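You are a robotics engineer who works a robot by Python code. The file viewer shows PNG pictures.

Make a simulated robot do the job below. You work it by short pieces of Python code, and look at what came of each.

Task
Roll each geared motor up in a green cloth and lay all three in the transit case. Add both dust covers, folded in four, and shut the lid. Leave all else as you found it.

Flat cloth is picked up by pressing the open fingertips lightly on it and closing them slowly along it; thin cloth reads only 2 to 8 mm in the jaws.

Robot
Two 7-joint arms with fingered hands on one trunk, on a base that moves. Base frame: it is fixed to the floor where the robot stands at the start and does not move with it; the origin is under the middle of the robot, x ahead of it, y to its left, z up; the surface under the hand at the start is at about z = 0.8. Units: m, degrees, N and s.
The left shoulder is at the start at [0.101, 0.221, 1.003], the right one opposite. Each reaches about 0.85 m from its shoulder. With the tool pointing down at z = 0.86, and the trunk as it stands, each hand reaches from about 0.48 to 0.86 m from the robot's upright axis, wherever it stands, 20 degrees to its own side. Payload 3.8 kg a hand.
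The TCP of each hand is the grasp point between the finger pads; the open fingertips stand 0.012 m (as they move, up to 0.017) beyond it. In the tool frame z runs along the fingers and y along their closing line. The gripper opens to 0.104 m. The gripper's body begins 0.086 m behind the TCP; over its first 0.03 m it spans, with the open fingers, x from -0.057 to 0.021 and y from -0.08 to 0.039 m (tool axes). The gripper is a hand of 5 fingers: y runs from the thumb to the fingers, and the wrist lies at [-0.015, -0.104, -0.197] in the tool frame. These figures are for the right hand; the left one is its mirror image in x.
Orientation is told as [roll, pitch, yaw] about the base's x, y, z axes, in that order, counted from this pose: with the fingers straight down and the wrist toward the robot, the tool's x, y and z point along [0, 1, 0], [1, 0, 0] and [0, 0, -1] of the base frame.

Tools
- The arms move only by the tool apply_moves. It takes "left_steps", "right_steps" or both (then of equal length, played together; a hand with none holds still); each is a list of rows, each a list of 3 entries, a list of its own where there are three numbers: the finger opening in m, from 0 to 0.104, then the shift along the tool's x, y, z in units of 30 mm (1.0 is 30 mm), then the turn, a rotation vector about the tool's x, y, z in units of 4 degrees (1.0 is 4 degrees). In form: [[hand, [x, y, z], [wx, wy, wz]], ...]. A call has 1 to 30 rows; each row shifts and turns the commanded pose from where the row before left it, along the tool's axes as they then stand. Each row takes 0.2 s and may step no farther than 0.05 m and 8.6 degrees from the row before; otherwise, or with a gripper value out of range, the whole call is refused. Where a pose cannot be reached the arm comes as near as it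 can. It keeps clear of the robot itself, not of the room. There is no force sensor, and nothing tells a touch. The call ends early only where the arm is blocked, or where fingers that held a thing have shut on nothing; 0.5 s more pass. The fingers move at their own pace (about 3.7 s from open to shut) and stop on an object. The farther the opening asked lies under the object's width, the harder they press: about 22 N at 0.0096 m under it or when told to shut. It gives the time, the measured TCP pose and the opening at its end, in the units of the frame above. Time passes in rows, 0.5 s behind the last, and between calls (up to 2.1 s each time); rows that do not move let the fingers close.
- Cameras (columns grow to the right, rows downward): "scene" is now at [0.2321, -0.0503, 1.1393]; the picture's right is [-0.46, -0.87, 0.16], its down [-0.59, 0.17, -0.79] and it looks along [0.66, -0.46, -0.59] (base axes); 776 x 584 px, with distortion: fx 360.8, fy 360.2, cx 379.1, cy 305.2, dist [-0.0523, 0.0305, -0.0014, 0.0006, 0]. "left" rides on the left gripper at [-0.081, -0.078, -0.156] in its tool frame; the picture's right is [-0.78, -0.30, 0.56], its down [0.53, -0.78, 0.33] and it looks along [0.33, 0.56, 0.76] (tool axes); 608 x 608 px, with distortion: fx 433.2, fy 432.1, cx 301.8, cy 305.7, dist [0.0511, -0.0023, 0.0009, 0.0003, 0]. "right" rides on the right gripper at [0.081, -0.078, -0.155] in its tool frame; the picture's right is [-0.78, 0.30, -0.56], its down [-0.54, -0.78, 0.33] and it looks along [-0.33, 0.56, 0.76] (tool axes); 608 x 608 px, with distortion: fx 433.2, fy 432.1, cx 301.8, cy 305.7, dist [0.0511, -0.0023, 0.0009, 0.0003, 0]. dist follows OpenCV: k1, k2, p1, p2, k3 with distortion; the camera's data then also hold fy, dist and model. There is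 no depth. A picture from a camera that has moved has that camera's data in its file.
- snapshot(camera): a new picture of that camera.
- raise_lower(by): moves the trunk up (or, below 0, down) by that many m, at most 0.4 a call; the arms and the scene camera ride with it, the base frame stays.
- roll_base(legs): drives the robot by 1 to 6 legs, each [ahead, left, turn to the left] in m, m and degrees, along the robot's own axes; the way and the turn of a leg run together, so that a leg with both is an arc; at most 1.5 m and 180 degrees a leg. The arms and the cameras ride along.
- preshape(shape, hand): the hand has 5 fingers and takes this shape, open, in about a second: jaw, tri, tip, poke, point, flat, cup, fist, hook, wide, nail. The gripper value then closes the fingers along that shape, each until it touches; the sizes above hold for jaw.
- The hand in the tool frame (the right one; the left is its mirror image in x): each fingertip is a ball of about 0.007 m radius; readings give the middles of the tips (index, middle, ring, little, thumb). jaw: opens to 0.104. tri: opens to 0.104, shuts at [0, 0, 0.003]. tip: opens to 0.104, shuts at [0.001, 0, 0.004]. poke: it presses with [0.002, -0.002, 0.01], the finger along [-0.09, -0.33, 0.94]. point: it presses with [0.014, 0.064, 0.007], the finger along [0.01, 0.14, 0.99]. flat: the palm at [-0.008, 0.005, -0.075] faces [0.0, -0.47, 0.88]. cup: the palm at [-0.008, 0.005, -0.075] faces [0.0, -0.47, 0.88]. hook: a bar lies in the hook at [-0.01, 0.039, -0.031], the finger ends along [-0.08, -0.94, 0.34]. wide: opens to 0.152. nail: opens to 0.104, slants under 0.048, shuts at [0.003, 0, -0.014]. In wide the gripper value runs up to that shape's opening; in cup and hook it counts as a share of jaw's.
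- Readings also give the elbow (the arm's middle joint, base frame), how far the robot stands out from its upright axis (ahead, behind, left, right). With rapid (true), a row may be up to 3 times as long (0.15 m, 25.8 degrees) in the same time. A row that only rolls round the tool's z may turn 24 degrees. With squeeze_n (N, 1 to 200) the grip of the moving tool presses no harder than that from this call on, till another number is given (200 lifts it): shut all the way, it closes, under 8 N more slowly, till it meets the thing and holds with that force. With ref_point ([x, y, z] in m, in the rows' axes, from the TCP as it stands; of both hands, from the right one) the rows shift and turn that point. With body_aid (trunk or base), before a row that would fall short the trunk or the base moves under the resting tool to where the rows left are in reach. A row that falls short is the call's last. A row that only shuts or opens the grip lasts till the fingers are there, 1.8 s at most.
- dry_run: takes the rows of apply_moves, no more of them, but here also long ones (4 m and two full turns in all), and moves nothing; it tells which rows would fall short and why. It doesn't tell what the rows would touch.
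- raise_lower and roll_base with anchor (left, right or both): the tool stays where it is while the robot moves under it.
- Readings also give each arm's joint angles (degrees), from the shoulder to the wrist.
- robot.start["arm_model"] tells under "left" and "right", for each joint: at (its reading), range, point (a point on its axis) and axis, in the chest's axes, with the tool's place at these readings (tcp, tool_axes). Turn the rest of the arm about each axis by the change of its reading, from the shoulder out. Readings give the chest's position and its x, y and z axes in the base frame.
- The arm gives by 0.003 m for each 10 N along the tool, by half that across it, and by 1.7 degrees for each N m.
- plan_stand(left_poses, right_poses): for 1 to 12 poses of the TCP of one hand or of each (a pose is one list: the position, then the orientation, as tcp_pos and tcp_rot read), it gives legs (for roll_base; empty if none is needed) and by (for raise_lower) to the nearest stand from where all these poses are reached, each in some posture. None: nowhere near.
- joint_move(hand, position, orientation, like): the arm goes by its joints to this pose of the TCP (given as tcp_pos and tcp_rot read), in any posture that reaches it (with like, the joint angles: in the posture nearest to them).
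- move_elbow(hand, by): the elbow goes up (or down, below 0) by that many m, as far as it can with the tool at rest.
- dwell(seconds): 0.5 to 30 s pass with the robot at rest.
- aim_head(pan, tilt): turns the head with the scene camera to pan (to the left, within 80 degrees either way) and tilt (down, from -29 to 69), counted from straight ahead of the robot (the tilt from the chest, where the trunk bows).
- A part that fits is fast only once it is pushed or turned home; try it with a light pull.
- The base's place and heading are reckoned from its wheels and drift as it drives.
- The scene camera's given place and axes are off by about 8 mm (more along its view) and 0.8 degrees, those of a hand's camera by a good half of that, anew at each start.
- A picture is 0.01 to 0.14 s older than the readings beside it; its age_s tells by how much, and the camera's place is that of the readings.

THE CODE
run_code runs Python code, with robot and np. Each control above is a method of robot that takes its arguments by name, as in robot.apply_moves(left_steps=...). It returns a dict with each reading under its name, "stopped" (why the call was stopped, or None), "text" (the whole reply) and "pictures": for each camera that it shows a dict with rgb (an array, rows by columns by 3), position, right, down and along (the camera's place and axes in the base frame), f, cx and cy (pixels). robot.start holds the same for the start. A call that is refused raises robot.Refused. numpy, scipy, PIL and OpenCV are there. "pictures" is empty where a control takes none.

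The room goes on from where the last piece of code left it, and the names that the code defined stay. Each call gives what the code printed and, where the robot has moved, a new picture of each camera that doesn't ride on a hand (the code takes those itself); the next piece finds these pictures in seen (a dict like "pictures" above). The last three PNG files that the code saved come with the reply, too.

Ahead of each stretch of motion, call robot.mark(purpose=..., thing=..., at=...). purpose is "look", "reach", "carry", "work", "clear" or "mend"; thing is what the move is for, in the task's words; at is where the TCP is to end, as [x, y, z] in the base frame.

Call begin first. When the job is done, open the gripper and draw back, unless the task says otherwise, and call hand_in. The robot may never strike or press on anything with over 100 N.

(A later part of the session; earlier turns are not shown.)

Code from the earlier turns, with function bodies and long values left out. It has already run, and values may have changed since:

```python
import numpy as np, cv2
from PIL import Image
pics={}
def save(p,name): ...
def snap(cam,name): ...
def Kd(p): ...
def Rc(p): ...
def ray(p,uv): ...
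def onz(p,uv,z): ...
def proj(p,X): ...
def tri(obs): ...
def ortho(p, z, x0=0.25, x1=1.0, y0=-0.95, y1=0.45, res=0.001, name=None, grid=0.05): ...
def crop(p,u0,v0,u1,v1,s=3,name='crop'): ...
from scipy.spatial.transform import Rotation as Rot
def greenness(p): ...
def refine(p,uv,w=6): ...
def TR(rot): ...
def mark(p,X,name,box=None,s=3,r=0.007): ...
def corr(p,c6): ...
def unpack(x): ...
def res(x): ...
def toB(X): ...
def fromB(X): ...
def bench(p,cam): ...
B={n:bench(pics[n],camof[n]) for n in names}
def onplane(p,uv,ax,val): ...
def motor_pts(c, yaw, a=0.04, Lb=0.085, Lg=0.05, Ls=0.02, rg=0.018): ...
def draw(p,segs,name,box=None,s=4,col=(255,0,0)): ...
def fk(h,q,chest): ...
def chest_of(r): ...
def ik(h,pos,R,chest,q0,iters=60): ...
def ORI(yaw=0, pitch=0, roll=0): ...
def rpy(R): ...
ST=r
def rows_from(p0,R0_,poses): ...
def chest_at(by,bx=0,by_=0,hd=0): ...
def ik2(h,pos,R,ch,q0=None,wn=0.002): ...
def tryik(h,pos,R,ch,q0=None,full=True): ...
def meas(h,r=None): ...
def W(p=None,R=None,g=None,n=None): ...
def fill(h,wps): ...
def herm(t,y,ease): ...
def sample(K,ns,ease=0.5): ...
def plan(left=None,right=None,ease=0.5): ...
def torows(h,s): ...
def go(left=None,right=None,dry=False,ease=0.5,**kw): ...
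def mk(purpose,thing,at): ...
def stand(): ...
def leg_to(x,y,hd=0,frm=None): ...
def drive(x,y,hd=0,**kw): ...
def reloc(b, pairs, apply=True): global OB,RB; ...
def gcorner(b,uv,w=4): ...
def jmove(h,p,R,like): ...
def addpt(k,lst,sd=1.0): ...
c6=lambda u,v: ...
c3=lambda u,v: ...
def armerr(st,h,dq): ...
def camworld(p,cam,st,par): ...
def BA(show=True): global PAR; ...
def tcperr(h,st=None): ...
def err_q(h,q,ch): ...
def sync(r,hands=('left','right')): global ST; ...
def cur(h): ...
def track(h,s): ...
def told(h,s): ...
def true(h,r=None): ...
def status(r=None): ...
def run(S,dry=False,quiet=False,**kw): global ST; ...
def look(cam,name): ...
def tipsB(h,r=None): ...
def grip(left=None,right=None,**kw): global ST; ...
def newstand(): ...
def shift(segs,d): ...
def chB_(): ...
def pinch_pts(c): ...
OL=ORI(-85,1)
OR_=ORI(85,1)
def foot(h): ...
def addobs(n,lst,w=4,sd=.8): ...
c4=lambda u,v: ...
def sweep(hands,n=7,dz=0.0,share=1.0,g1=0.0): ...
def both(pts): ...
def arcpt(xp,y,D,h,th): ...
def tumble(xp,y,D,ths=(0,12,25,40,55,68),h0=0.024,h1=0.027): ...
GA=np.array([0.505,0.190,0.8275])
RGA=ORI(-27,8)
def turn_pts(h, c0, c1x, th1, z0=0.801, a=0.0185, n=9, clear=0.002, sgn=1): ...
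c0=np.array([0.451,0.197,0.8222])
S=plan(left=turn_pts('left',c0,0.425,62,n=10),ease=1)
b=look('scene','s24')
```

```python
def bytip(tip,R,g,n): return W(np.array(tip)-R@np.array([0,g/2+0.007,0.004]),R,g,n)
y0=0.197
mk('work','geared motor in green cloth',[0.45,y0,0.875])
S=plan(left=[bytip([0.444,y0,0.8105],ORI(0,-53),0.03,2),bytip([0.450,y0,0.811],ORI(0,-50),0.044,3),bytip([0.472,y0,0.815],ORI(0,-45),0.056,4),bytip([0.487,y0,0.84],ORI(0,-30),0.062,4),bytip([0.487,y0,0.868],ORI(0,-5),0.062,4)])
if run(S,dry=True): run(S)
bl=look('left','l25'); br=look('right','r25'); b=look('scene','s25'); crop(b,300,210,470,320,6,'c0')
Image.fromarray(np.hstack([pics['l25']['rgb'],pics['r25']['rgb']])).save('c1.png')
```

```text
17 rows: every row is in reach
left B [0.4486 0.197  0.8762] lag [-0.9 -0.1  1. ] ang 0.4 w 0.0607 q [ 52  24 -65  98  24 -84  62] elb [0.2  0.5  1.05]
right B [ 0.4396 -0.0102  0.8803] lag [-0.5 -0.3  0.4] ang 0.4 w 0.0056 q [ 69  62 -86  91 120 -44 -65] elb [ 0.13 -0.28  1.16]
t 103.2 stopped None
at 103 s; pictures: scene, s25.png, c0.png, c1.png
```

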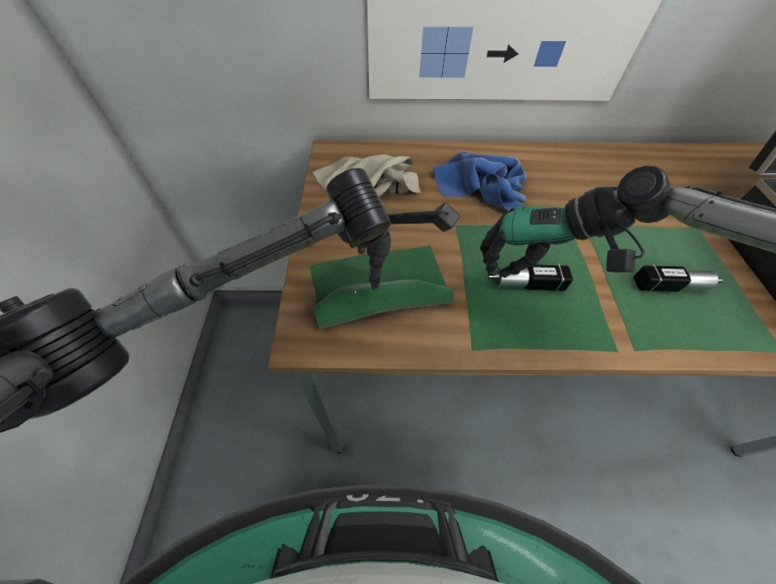

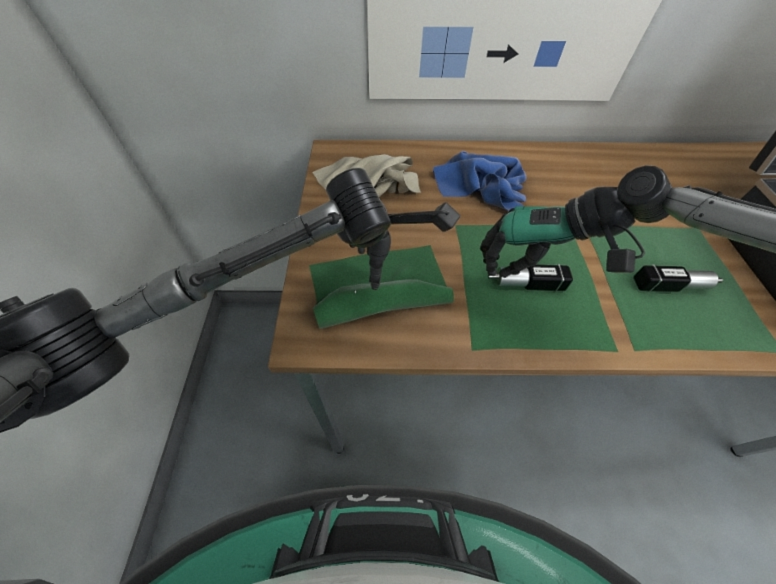

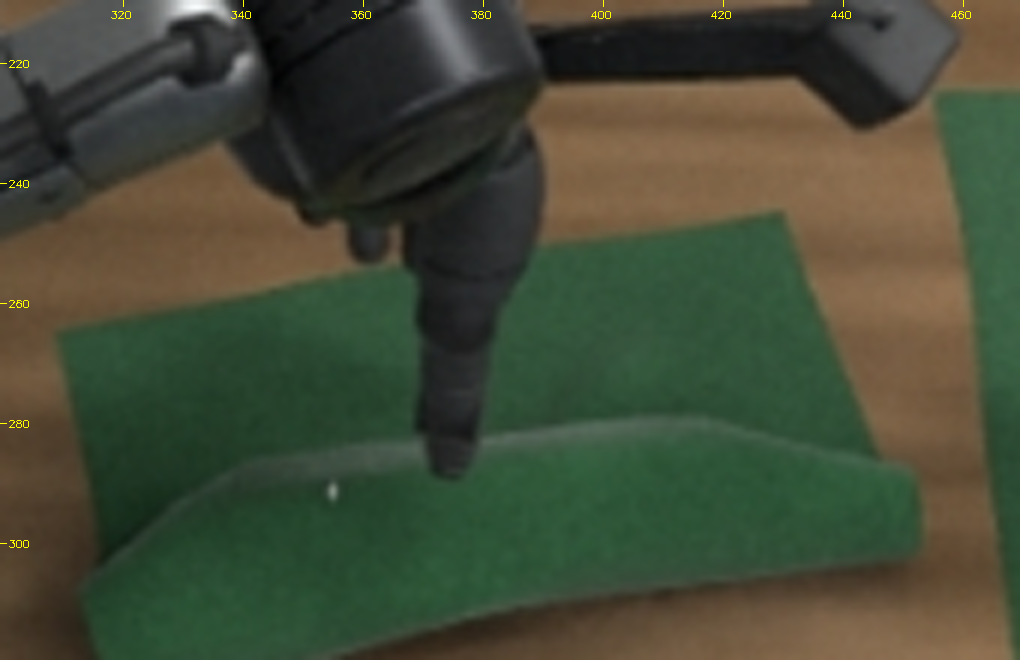

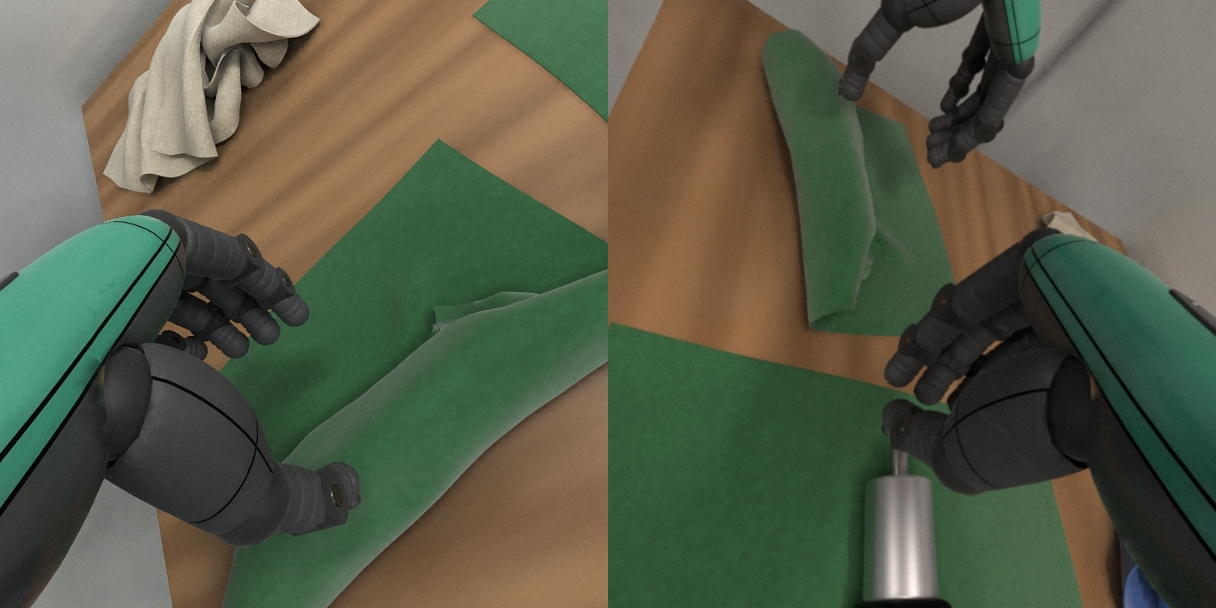

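```python
b24=B['s24']; r24=B['r24']
print('before',tri([(b24,(355,286.2)),(r24,(242,91))]),tri([(b24,(357.3,305.8)),(r24,(194,96))]))
print('now',onz(b,(355,291.2),0.836),onz(b,(355,291.2),0.85))
crop(br,130,10,330,340,3,'c1'); crop(b,295,235,470,340,6,'c0'); crop(bl,200,250,608,608,2,'c2')
```

```text
before (array([0.4208, 0.232 , 0.8544]), [array([-0. , -0.1]), array([-0.1,  0. ])]) (array([0.3933, 0.2277, 0.8341]), [array([0.1, 0.4]), array([ 0.8, -0.1])])
now [0.42355978 0.23319976 0.836     ] [0.41342721 0.23187735 0.85      ]
at 103 s; pictures: c1.png, c0.png, c2.png
```

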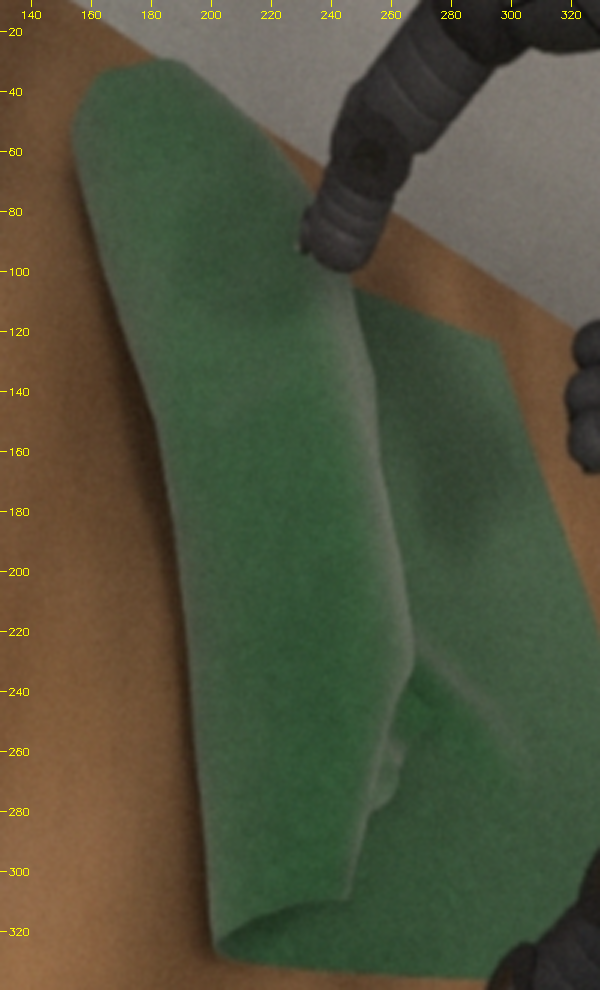

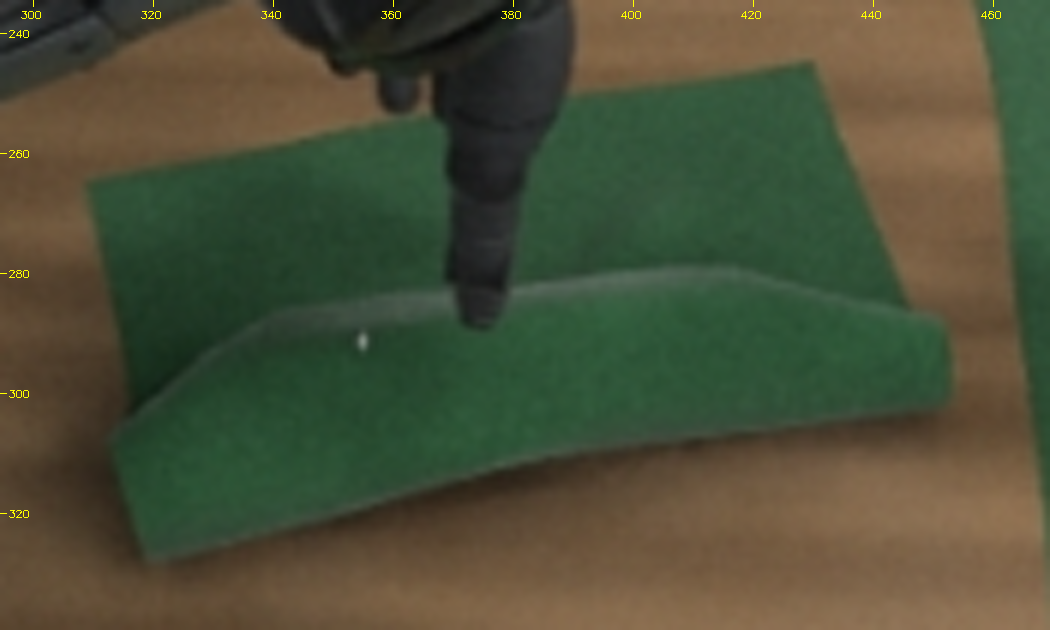

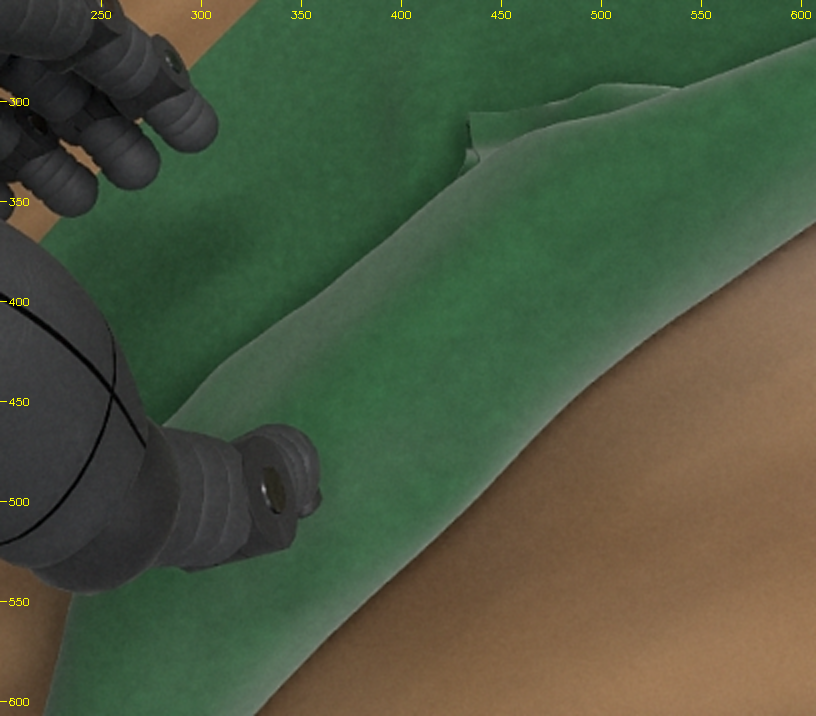

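```python
print(tri([(b,(355,291.2)),(br,(229.5,92))]))
far=onz(b,[refine(b,(309,265),4),(372,252),refine(b,(430,245),4)],0.801); print('far',far)
print('rear outline',onz(b,[(319,327.5),(355,319.5),(380,311),(410,306),(451,302)],0.812))
print('front outline',onz(b,[(341,286.5),(380,282),(414,278.3)],0.838))
print('rear outline r', onz(br,[(154,55),(182,150),(190,195),(201,322)],0.808))
im=np.hstack([ortho(b,0.801,0.32,0.60,0.03,0.36,0.0006,None,0.02),ortho(br,0.801,0.32,0.60,0.03,0.36,0.0006,None,0.02)]); Image.fromarray(im).save('o0.png')
ortho(bl,0.801,0.32,0.60,0.03,0.36,0.0006,'o1',0.02)
```

```text
(array([0.4137, 0.2319, 0.849 ]), [array([0. , 0.2]), array([ 0.5, -0. ])])
far [[0.51196505 0.33083011 0.801     ]
 [0.54756888 0.20706489 0.801     ]
 [0.56817252 0.08908252 0.801     ]]
rear outline [[0.36288353 0.293645   0.812     ]
 [0.37991095 0.23236027 0.812     ]
 [0.39815094 0.18895175 0.812     ]
 [0.40947316 0.13545486 0.812     ]
 [0.41905276 0.06117423 0.812     ]]
front outline [[0.43206335 0.25829021 0.838     ]
 [0.44290382 0.18952075 0.838     ]
 [0.45202542 0.12865391 0.838     ]]
rear outline r [[0.36505631 0.29246068 0.808     ]
 [0.39675913 0.19829187 0.808     ]
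 [0.4063311  0.15671778 0.808     ]
 [0.42167022 0.05698717 0.808     ]]
at 103 s; pictures: o0.png, o1.png
```

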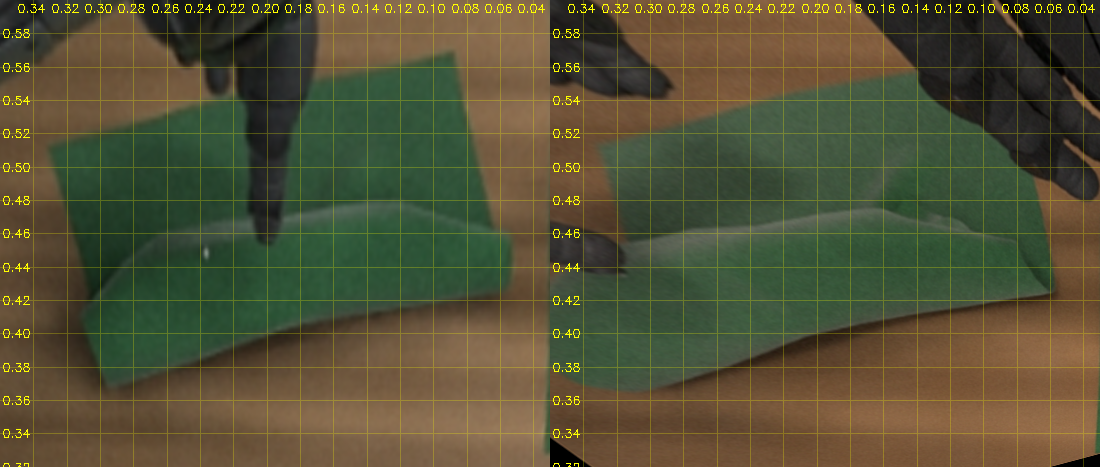

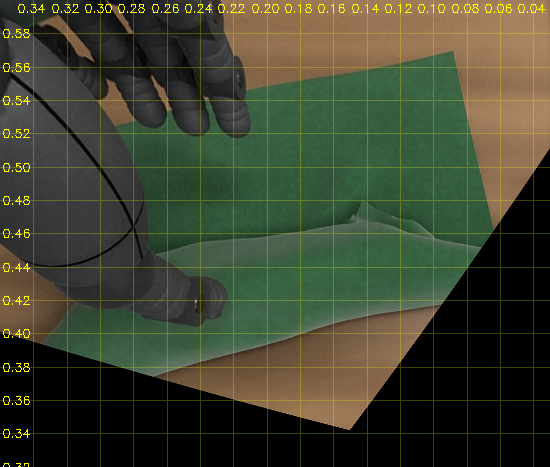

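```python
def bythumb(tip,R,g,n): return W(np.array(tip)-R@np.array([0,-(g/2+0.0075),0.003]),R,g,n)
RD=ORI(9,38)
mk('reach','geared motor in green cloth',[0.413,0.197,0.832])
S=plan(left=[bythumb([0.388,0.193,0.853],ORI(5,20),0.062,4),bythumb([0.379,0.192,0.822],RD,0.06,4),bythumb([0.383,0.192,0.8095],RD,0.054,3),bythumb([0.391,0.193,0.8105],RD,0.042,3)])
if run(S,dry=True): run(S)
print(tipsB('left').round(4))
br=look('right','r26')
grip(left=0.02); print(tipsB('left').round(4))
br=look('right','r27'); bl=look('left','l27')
Image.fromarray(np.hstack([crop(B['r26'],130,0,330,340,2,None),crop(br,130,0,330,340,2,None)])).save('c1.png')
```

```text
14 rows: every row is in reach
left B [0.411  0.1968 0.832 ] lag [-0.3  0.4  1.8] ang 0.2 w 0.0409 q [ 39  24 -88 102 -38 -87  99] elb [0.14 0.5  1.  ]
right B [ 0.4397 -0.0102  0.8804] lag [-0.4 -0.3  0.5] ang 0.4 w 0.0056 q [ 69  62 -86  91 120 -44 -65] elb [ 0.13 -0.28  1.16]
t 106.4 stopped None
[[0.4374 0.1949 0.8463]
 [0.4336 0.2119 0.847 ]
 [0.427  0.2282 0.8476]
 [0.416  0.2409 0.8564]
 [0.3935 0.1927 0.8161]]
left B [0.4108 0.1969 0.8315] lag [-0.6  0.5  1.3] ang 0.2 w 0.0353 q [ 39  24 -88 102 -39 -87  99] elb [0.14 0.5  1.  ]
right B [ 0.4397 -0.0101  0.8804] lag [-0.4 -0.2  0.5] ang 0.4 w 0.0056 q [ 69  62 -86  91 120 -44 -65] elb [ 0.13 -0.28  1.16]
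t 107.7 stopped None
[[0.4359 0.1949 0.8453]
 [0.4317 0.2116 0.8445]
 [0.4252 0.2273 0.8459]
 [0.4154 0.2399 0.8556]
 [0.3947 0.1937 0.8133]]
at 109 s; pictures: scene, r27.png, l27.png, c1.png
```

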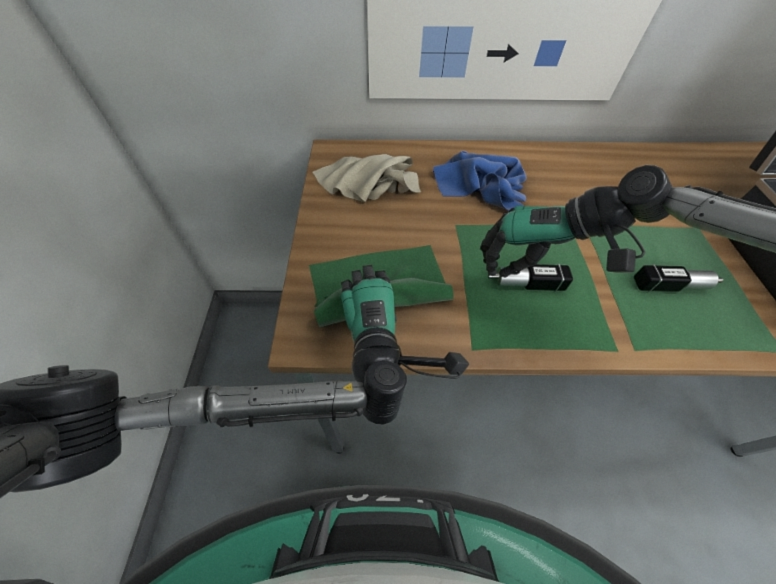

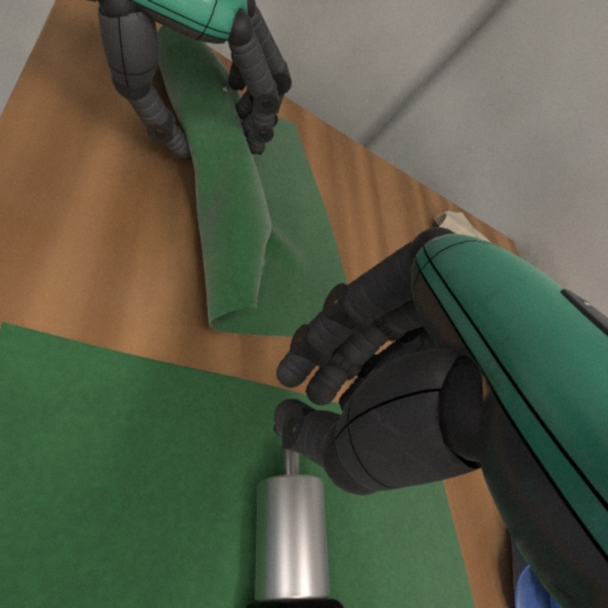

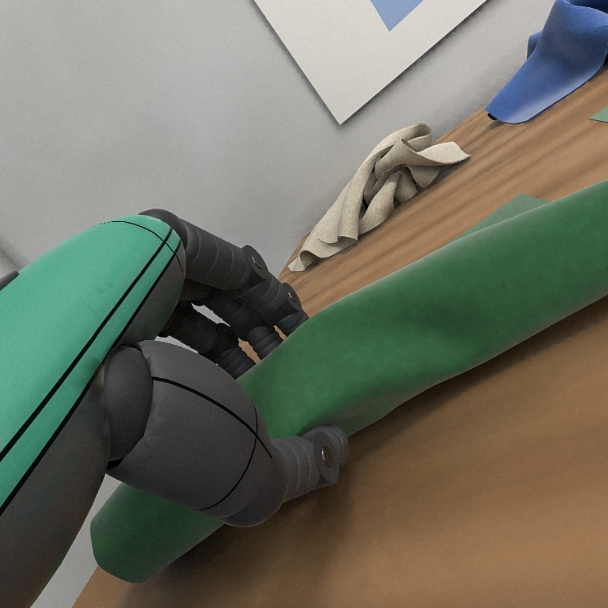

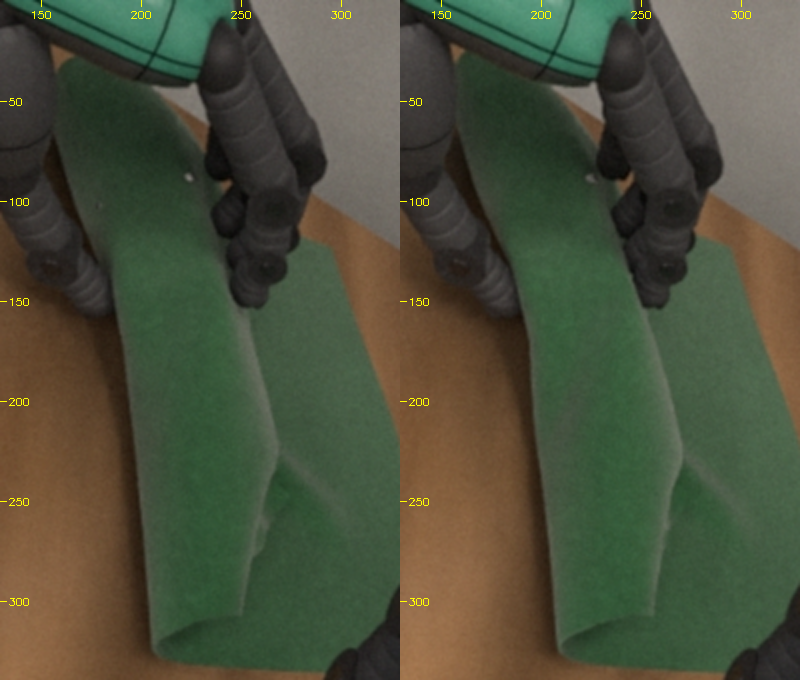

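```python
def turn2(h,c0,c1,yaw0,yaw1,p0,p1,n=14,lift=0.003):
    p,R=cur(h); off=R.T@(p-c0); out=[]
    for i in range(1,n+1):
        f=i/n; R1=ORI(yaw0+(yaw1-yaw0)*f,p0+(p1-p0)*f); c=c0+(np.array(c1)-c0)*f+[0,0,lift*min(1,4*f,4*(1-f))]
        out.append(W(c+R1@off,R1,n=1))
    return out
mk('work','geared motor in green cloth',[0.425,0.197,0.831])
S=plan(left=turn2('left',np.array([0.415,0.197,0.8268]),[0.42,0.197,0.829],9,4,38,-57),ease=1)
if run(S,dry=True): run(S)
print(tipsB('left').round(4))
bl=look('left','l28'); br=look('right','r28'); b=look('scene','s28'); crop(b,295,235,470,340,6,'c0')
Image.fromarray(np.hstack([pics['l28']['rgb'],pics['r28']['rgb']])).save('c1.png')
```

```text
14 rows: every row is in reach
left B [0.4258 0.1966 0.8355] lag [ 1.9 -0.4  3.3] ang 0.3 w 0.031 q [ 64  -4 -54  32  55 -99  34] elb [0.24 0.36 1.1 ]
right B [ 0.4398 -0.0105  0.8801] lag [-0.3 -0.6  0.2] ang 0.4 w 0.0056 q [ 69  62 -86  91 120 -44 -65] elb [ 0.13 -0.28  1.16]
t 111.9 stopped None
[[0.4371 0.1913 0.8103]
 [0.435  0.2082 0.8128]
 [0.4362 0.2255 0.8172]
 [0.4426 0.242  0.8255]
 [0.4113 0.1918 0.854 ]]
at 112 s; pictures: scene, s28.png, c0.png, c1.png
```

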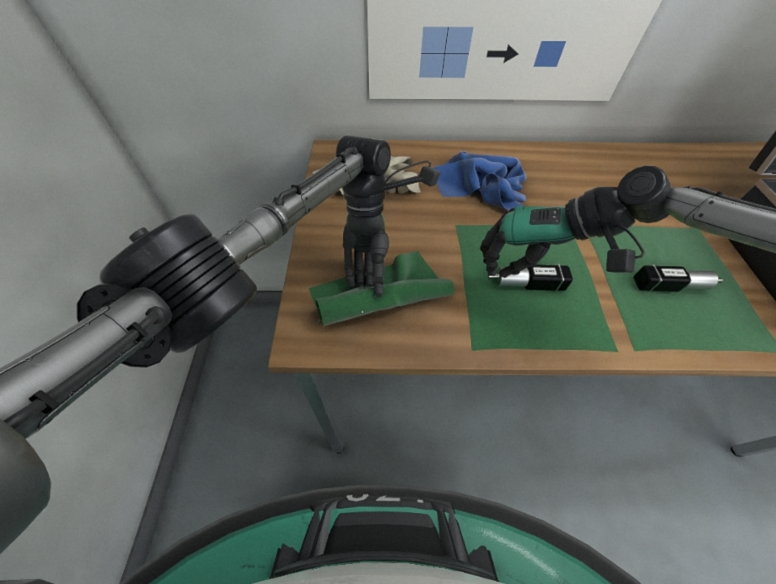

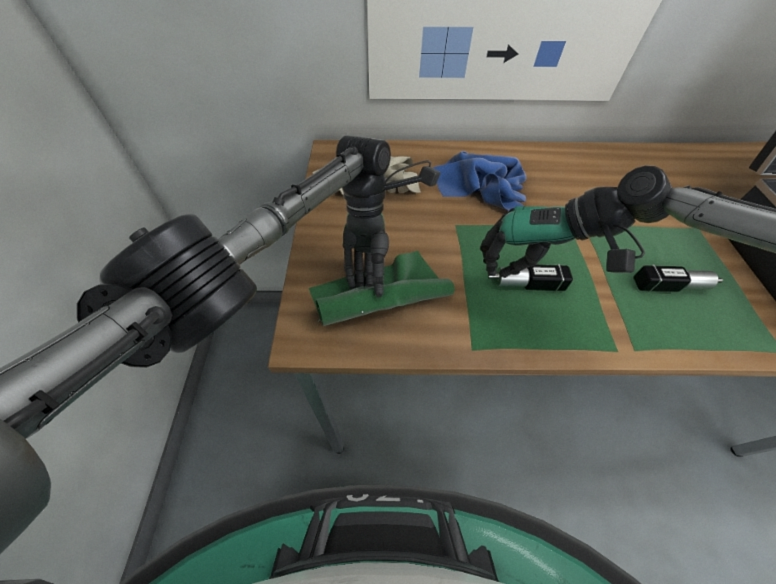

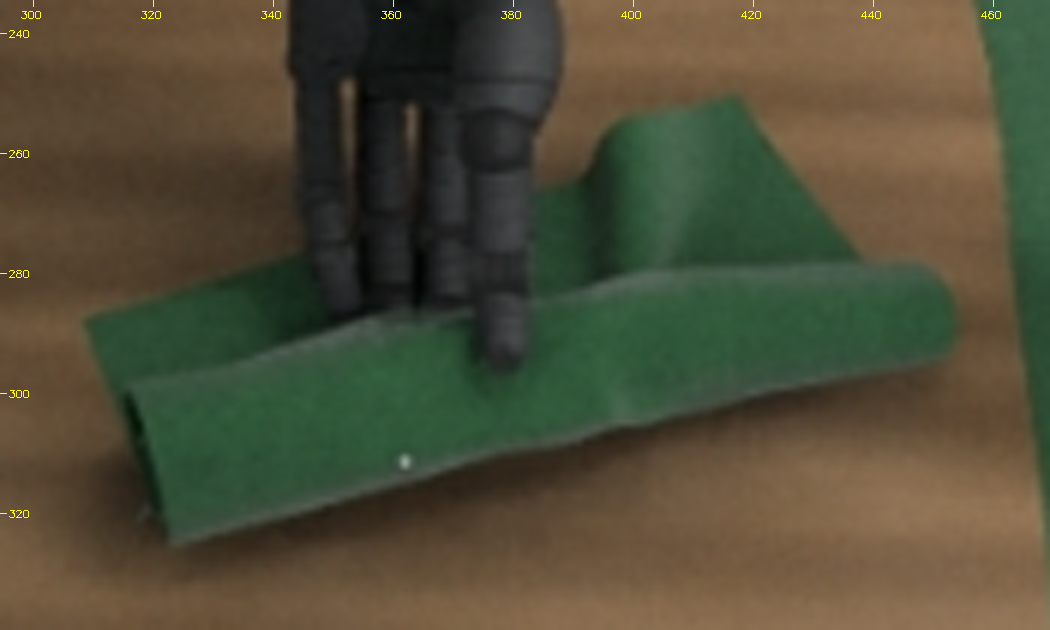

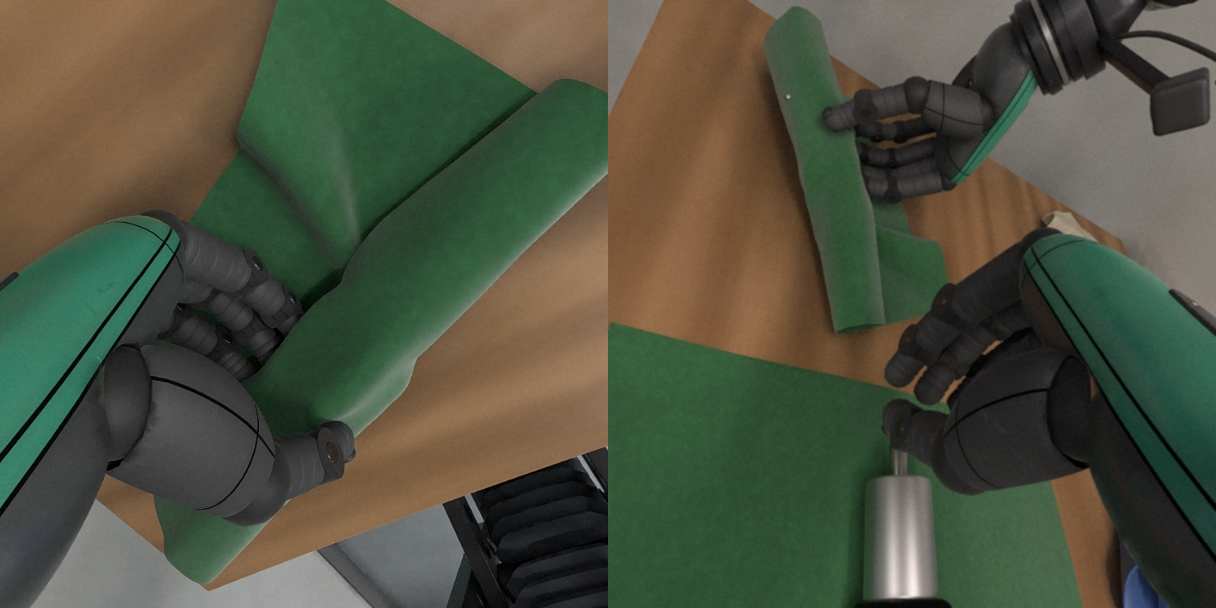

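```python
mk('work','geared motor in green cloth',[0.43,y0,0.875])
S=plan(left=[bytip([0.438,y0,0.8115],ORI(4,-55),0.034,2),bytip([0.444,y0,0.8115],ORI(4,-51),0.046,3),bytip([0.466,y0,0.816],ORI(5,-45),0.058,4),bytip([0.478,y0+.003,0.843],ORI(8,-28),0.064,4),bytip([0.468,y0+.006,0.872],ORI(10,0),0.064,4)])
if run(S,dry=True): run(S)
bl=look('left','l29'); br=look('right','r29'); b=look('scene','s29'); crop(b,295,235,470,340,6,'c0')
Image.fromarray(np.hstack([pics['l29']['rgb'],pics['r29']['rgb']])).save('c1.png')
```

```text
17 rows: every row is in reach
left B [0.4294 0.1962 0.8769] lag [-0.2  0.   0.9] ang 0.2 w 0.0627 q [ 54  24 -73 104  18 -90  79] elb [0.2  0.5  1.06]
right B [ 0.4396 -0.0104  0.8803] lag [-0.5 -0.5  0.4] ang 0.4 w 0.0056 q [ 69  62 -86  91 120 -44 -65] elb [ 0.13 -0.28  1.16]
t 116.3 stopped None
at 116 s; pictures: scene, s29.png, c0.png, c1.png
```

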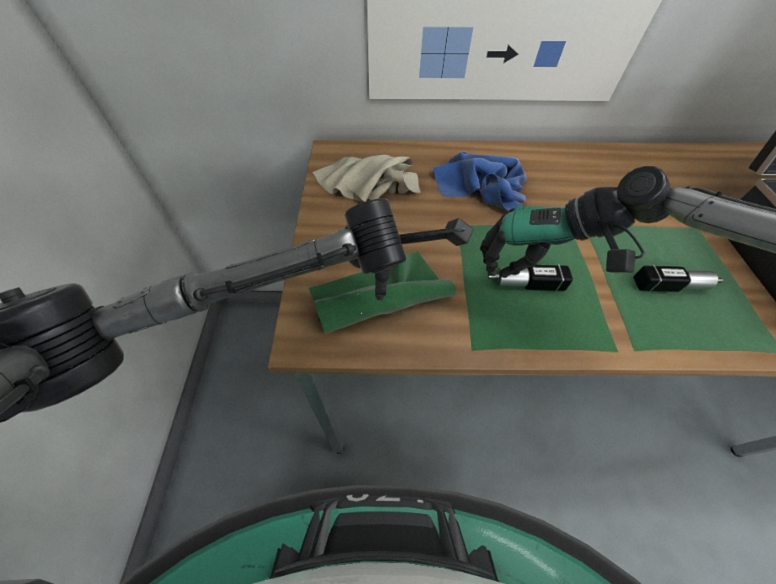

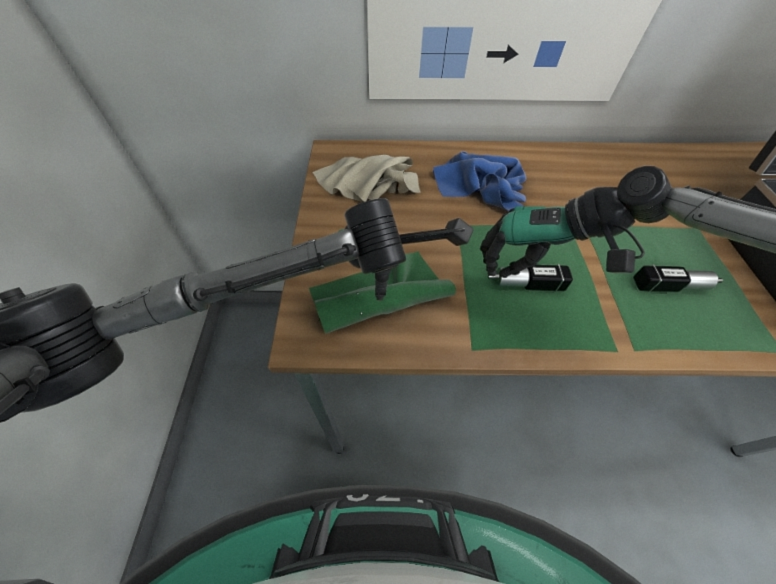

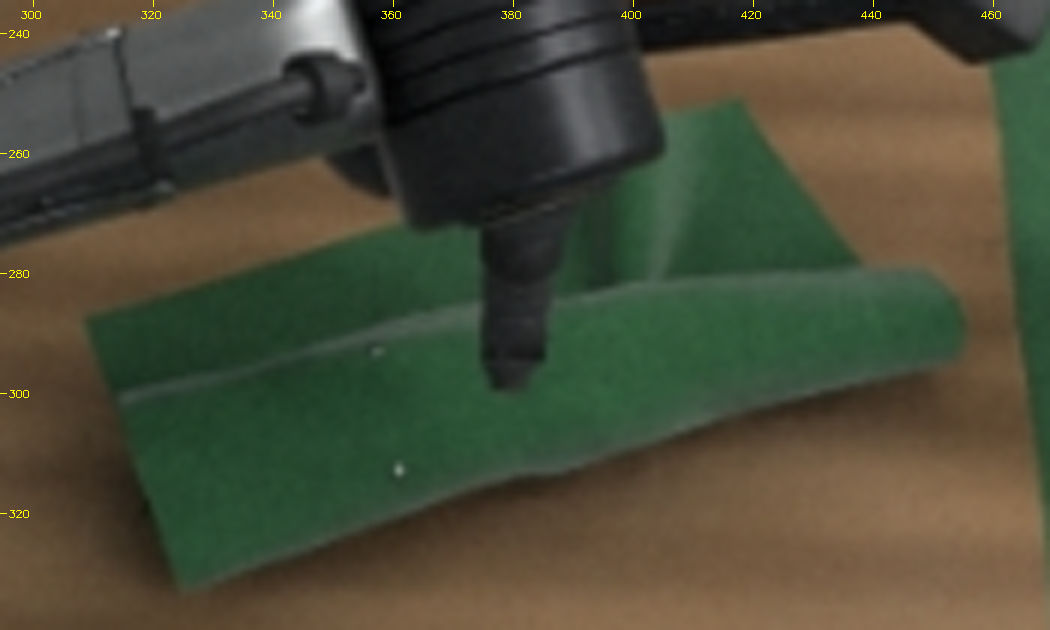

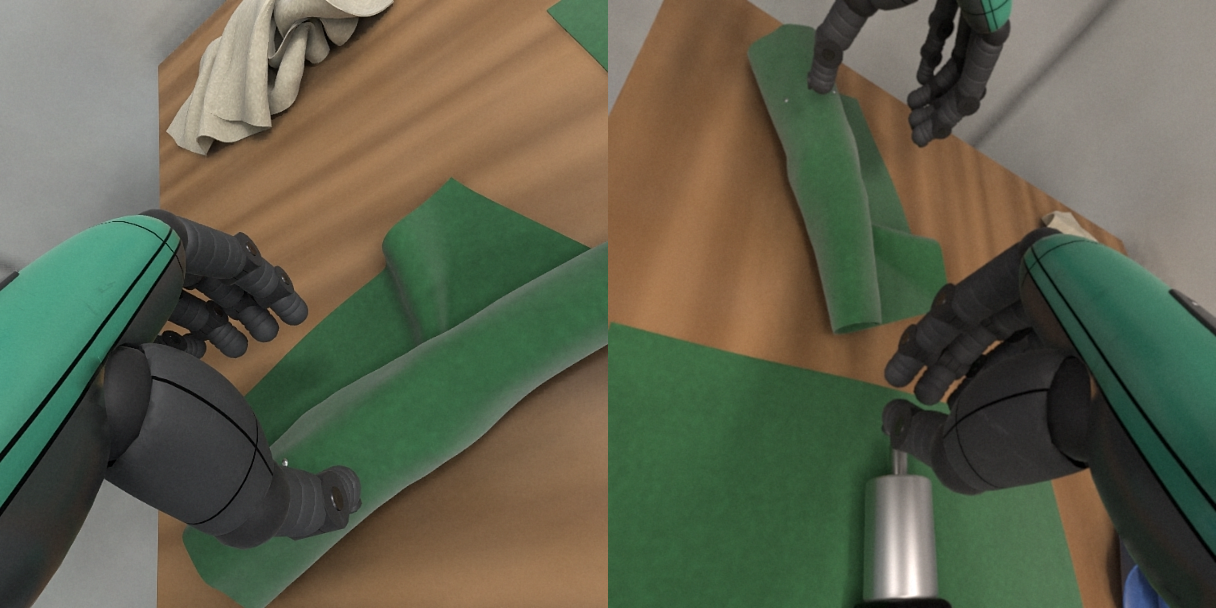

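```python
print(tri([(b,(357.3,292.8)),(br,(225.5,91.5)),(bl,(285.5,463))]),tri([(b,(361,312.6)),(br,(178.5,101))]))
print('far',onz(b,[(309,287.5),(355,273),(418,251)],0.801),onz(bl,[(250,397),(300,335),(385,268)],0.801))
print('rear',onz(b,[(325,333),(361,319.5),(390,312),(420,302),(453,294)],0.82))
print('front',onz(b,[(314,300.5),(357,288.5),(405,281.5),(445,279)],0.84))
```

```text
(array([0.4102, 0.228 , 0.8501]), [array([-0.2,  0.1]), array([ 0.7, -0.4]), array([1.4, 0.2])]) (array([0.3841, 0.2212, 0.8281]), [array([0. , 0.2]), array([ 0.5, -0. ])])
far [[0.45691652 0.32418366 0.801     ]
 [0.49307297 0.23868946 0.801     ]
 [0.55197576 0.11347521 0.801     ]] [[0.4694722  0.28356267 0.801     ]
 [0.49675032 0.23677596 0.801     ]
 [0.51471932 0.16897511 0.801     ]]
rear [[0.34806838 0.28074708 0.82      ]
 [0.37553276 0.22125294 0.82      ]
 [0.39151645 0.1713335  0.82      ]
 [0.41329472 0.11800046 0.82      ]
 [0.43152362 0.05751821 0.82      ]]
front [[0.4004829  0.30223287 0.84      ]
 [0.42696981 0.22954168 0.84      ]
 [0.44347096 0.14500677 0.84      ]
 [0.45002323 0.07334674 0.84      ]]
at 116 s; pictures: none, as the robot has not moved
```

```python
def regrip(h,c,yaw,pitch=38,first=True):
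    u=np.array([np.cos(np.radians(yaw)),np.sin(np.radians(yaw)),0]); c=np.array([c[0],c[1],0]); Z=np.array([0,0,1.]); R=ORI(yaw,pitch)
    w=[bythumb(c-u*0.031+Z*0.856,ORI(yaw,20),0.066,4),bythumb(c-u*0.041+Z*0.823,R,0.064,4),bythumb(c-u*0.037+Z*0.810,R,0.056,3),bythumb(c-u*0.029+Z*0.8112,R,0.044,3)]
    return w if first else w[1:]
c=np.array([0.4165,0.1925,0.8265])
mk('reach','geared motor in green cloth',[0.413,0.192,0.832])
S=plan(left=regrip('left',c,14))
if run(S,dry=True): run(S,quiet=True)
grip(left=0.02); t=tipsB('left'); print(t.round(4))
if 0.026<ST['left_width']<0.046:
    mk('work','geared motor in green cloth',[0.425,0.195,0.834])
    S=plan(left=turn2('left',c+[-0.002,0,0],[0.42,0.195,0.831],14,2,38,-57),ease=1)
    if run(S,dry=True): run(S)
print(tipsB('left').round(4))
bl=look('left','l30'); br=look('right','r30'); b=look('scene','s30'); crop(b,295,235,470,340,6,'c0')
Image.fromarray(np.hstack([pics['l30']['rgb'],pics['r30']['rgb']])).save('c1.png')
```

```text
14 rows: every row is in reach
left B [0.4082 0.1911 0.8326] lag [-0.9 -0.   1.3] ang 0.5 w 0.035 q [ 48  20 -97  99 -30 -97 105] elb [0.18 0.48 1.02]
right B [ 0.4397 -0.0103  0.8804] lag [-0.4 -0.4  0.5] ang 0.4 w 0.0056 q [ 69  62 -86  91 120 -44 -65] elb [ 0.13 -0.28  1.16]
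t 120.6 stopped None
[[0.4338 0.1911 0.8464]
 [0.4278 0.2076 0.8467]
 [0.4224 0.2229 0.8472]
 [0.4095 0.2351 0.8568]
 [0.3913 0.1866 0.8158]]
14 rows: every row is in reach
left B [0.4257 0.1935 0.8376] lag [ 0.1 -1.3  1.7] ang 0.2 w 0.032 q [ 67  -4 -63  30  63 -97  32] elb [0.25 0.36 1.11]
right B [ 0.4401 -0.0109  0.8802] lag [ 0.  -1.   0.3] ang 0.4 w 0.0056 q [ 69  62 -86  91 120 -44 -65] elb [ 0.13 -0.28  1.16]
t 124.5 stopped None
[[0.4378 0.1883 0.8107]
 [0.4362 0.205  0.8131]
 [0.4373 0.2215 0.8182]
 [0.4465 0.2362 0.827 ]
 [0.4104 0.1897 0.8551]]
at 125 s; pictures: scene, s30.png, c0.png, c1.png
```

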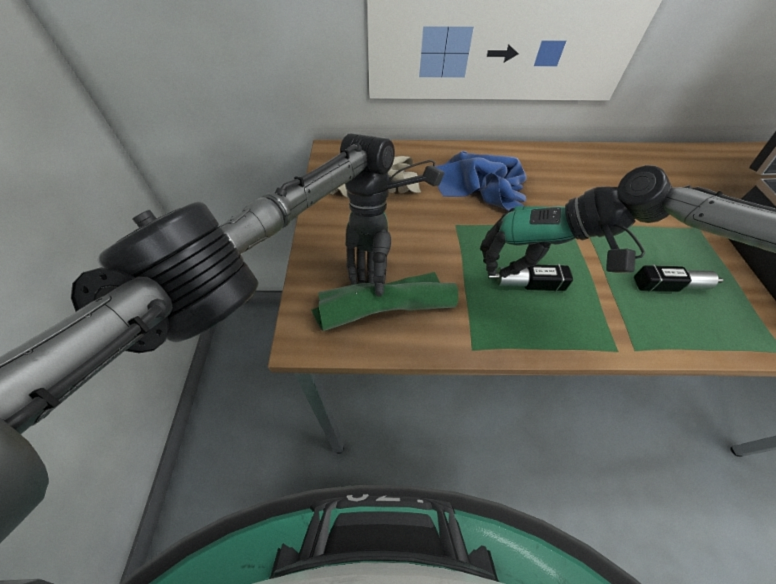

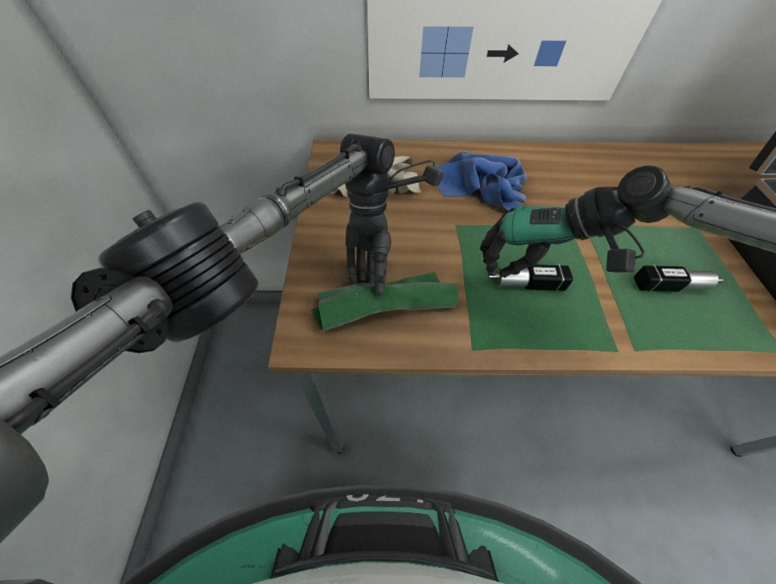

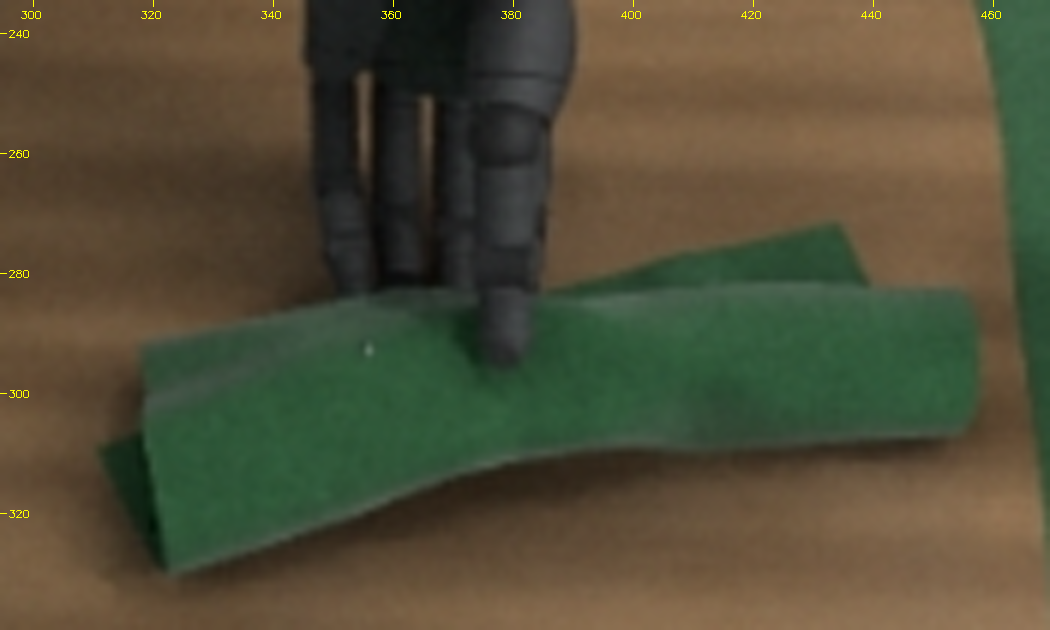

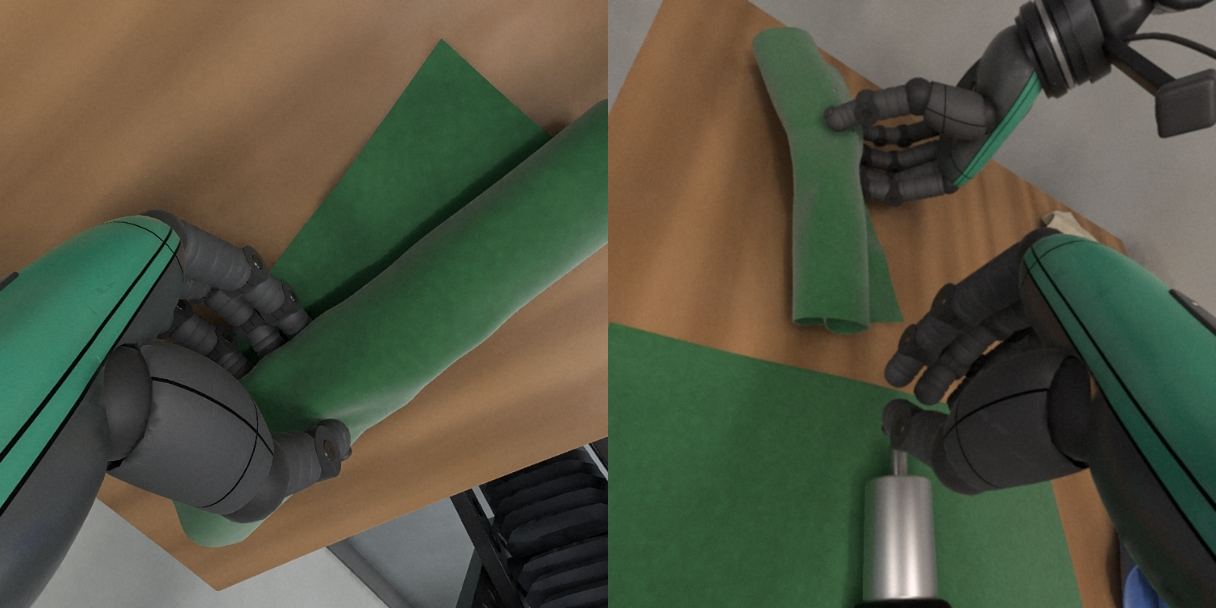

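```python
y0=0.195
mk('clear','geared motor in green cloth',[0.43,y0,0.88])
S=plan(left=[bytip([0.439,y0,0.812],ORI(2,-55),0.035,2),bytip([0.445,y0,0.812],ORI(2,-51),0.047,3),bytip([0.467,y0,0.817],ORI(2,-45),0.058,4),bytip([0.479,y0+.003,0.846],ORI(0,-28),0.062,4),W([0.43,0.22,0.885],ORI(-25,-8),0.055,5),W([0.345,0.281,0.885],OL,0.03,9)],
       right=[W(n=2),W(n=3),W(n=4),W(n=4),W([0.42,0.01,0.882],n=5),W([0.345,0.094,0.885],OR_,0.03,9)])
if run(S,dry=True): run(S)
b=look('scene','s31'); crop(b,295,235,470,340,6,'c0')
mk('reach','green cloth',[0.345,0.0,0.885])
r=drive(-0.04,-0.093); status()
b=look('scene','s32')
```

```text
27 rows: every row is in reach
left B [0.3447 0.2813 0.8867] lag [-0.4  0.3  1.7] ang 0.2 w 0.029 q [ 58  57 -72 112  92 -54 -41] elb [0.13 0.64 1.13]
right B [0.3449 0.0936 0.8854] lag [ 0.1 -0.6  0.5] ang 0.5 w 0.0314 q [ 76  58 -94 111  98 -44 -42] elb [ 0.15 -0.27  1.17]
t 130.6 stopped None
stand (array([-0.04307645, -0.09116091]), np.float64(-0.16341060833575582)) None 132.6
left B [ 0.3539 -0.0044  0.8868] lag [0. 0. 0.] ang 0.0 w 0.0307 q [ 58  57 -73 112  92 -54 -41] elb [0.15 0.35 1.13]
right B [ 0.3521 -0.192   0.8849] lag [0. 0. 0.] ang 0.0 w 0.0314 q [ 75  58 -94 112  98 -43 -42] elb [ 0.16 -0.55  1.17]
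t 132.6 stopped None
at 133 s; pictures: scene, s31.png, c0.png, s32.png
```

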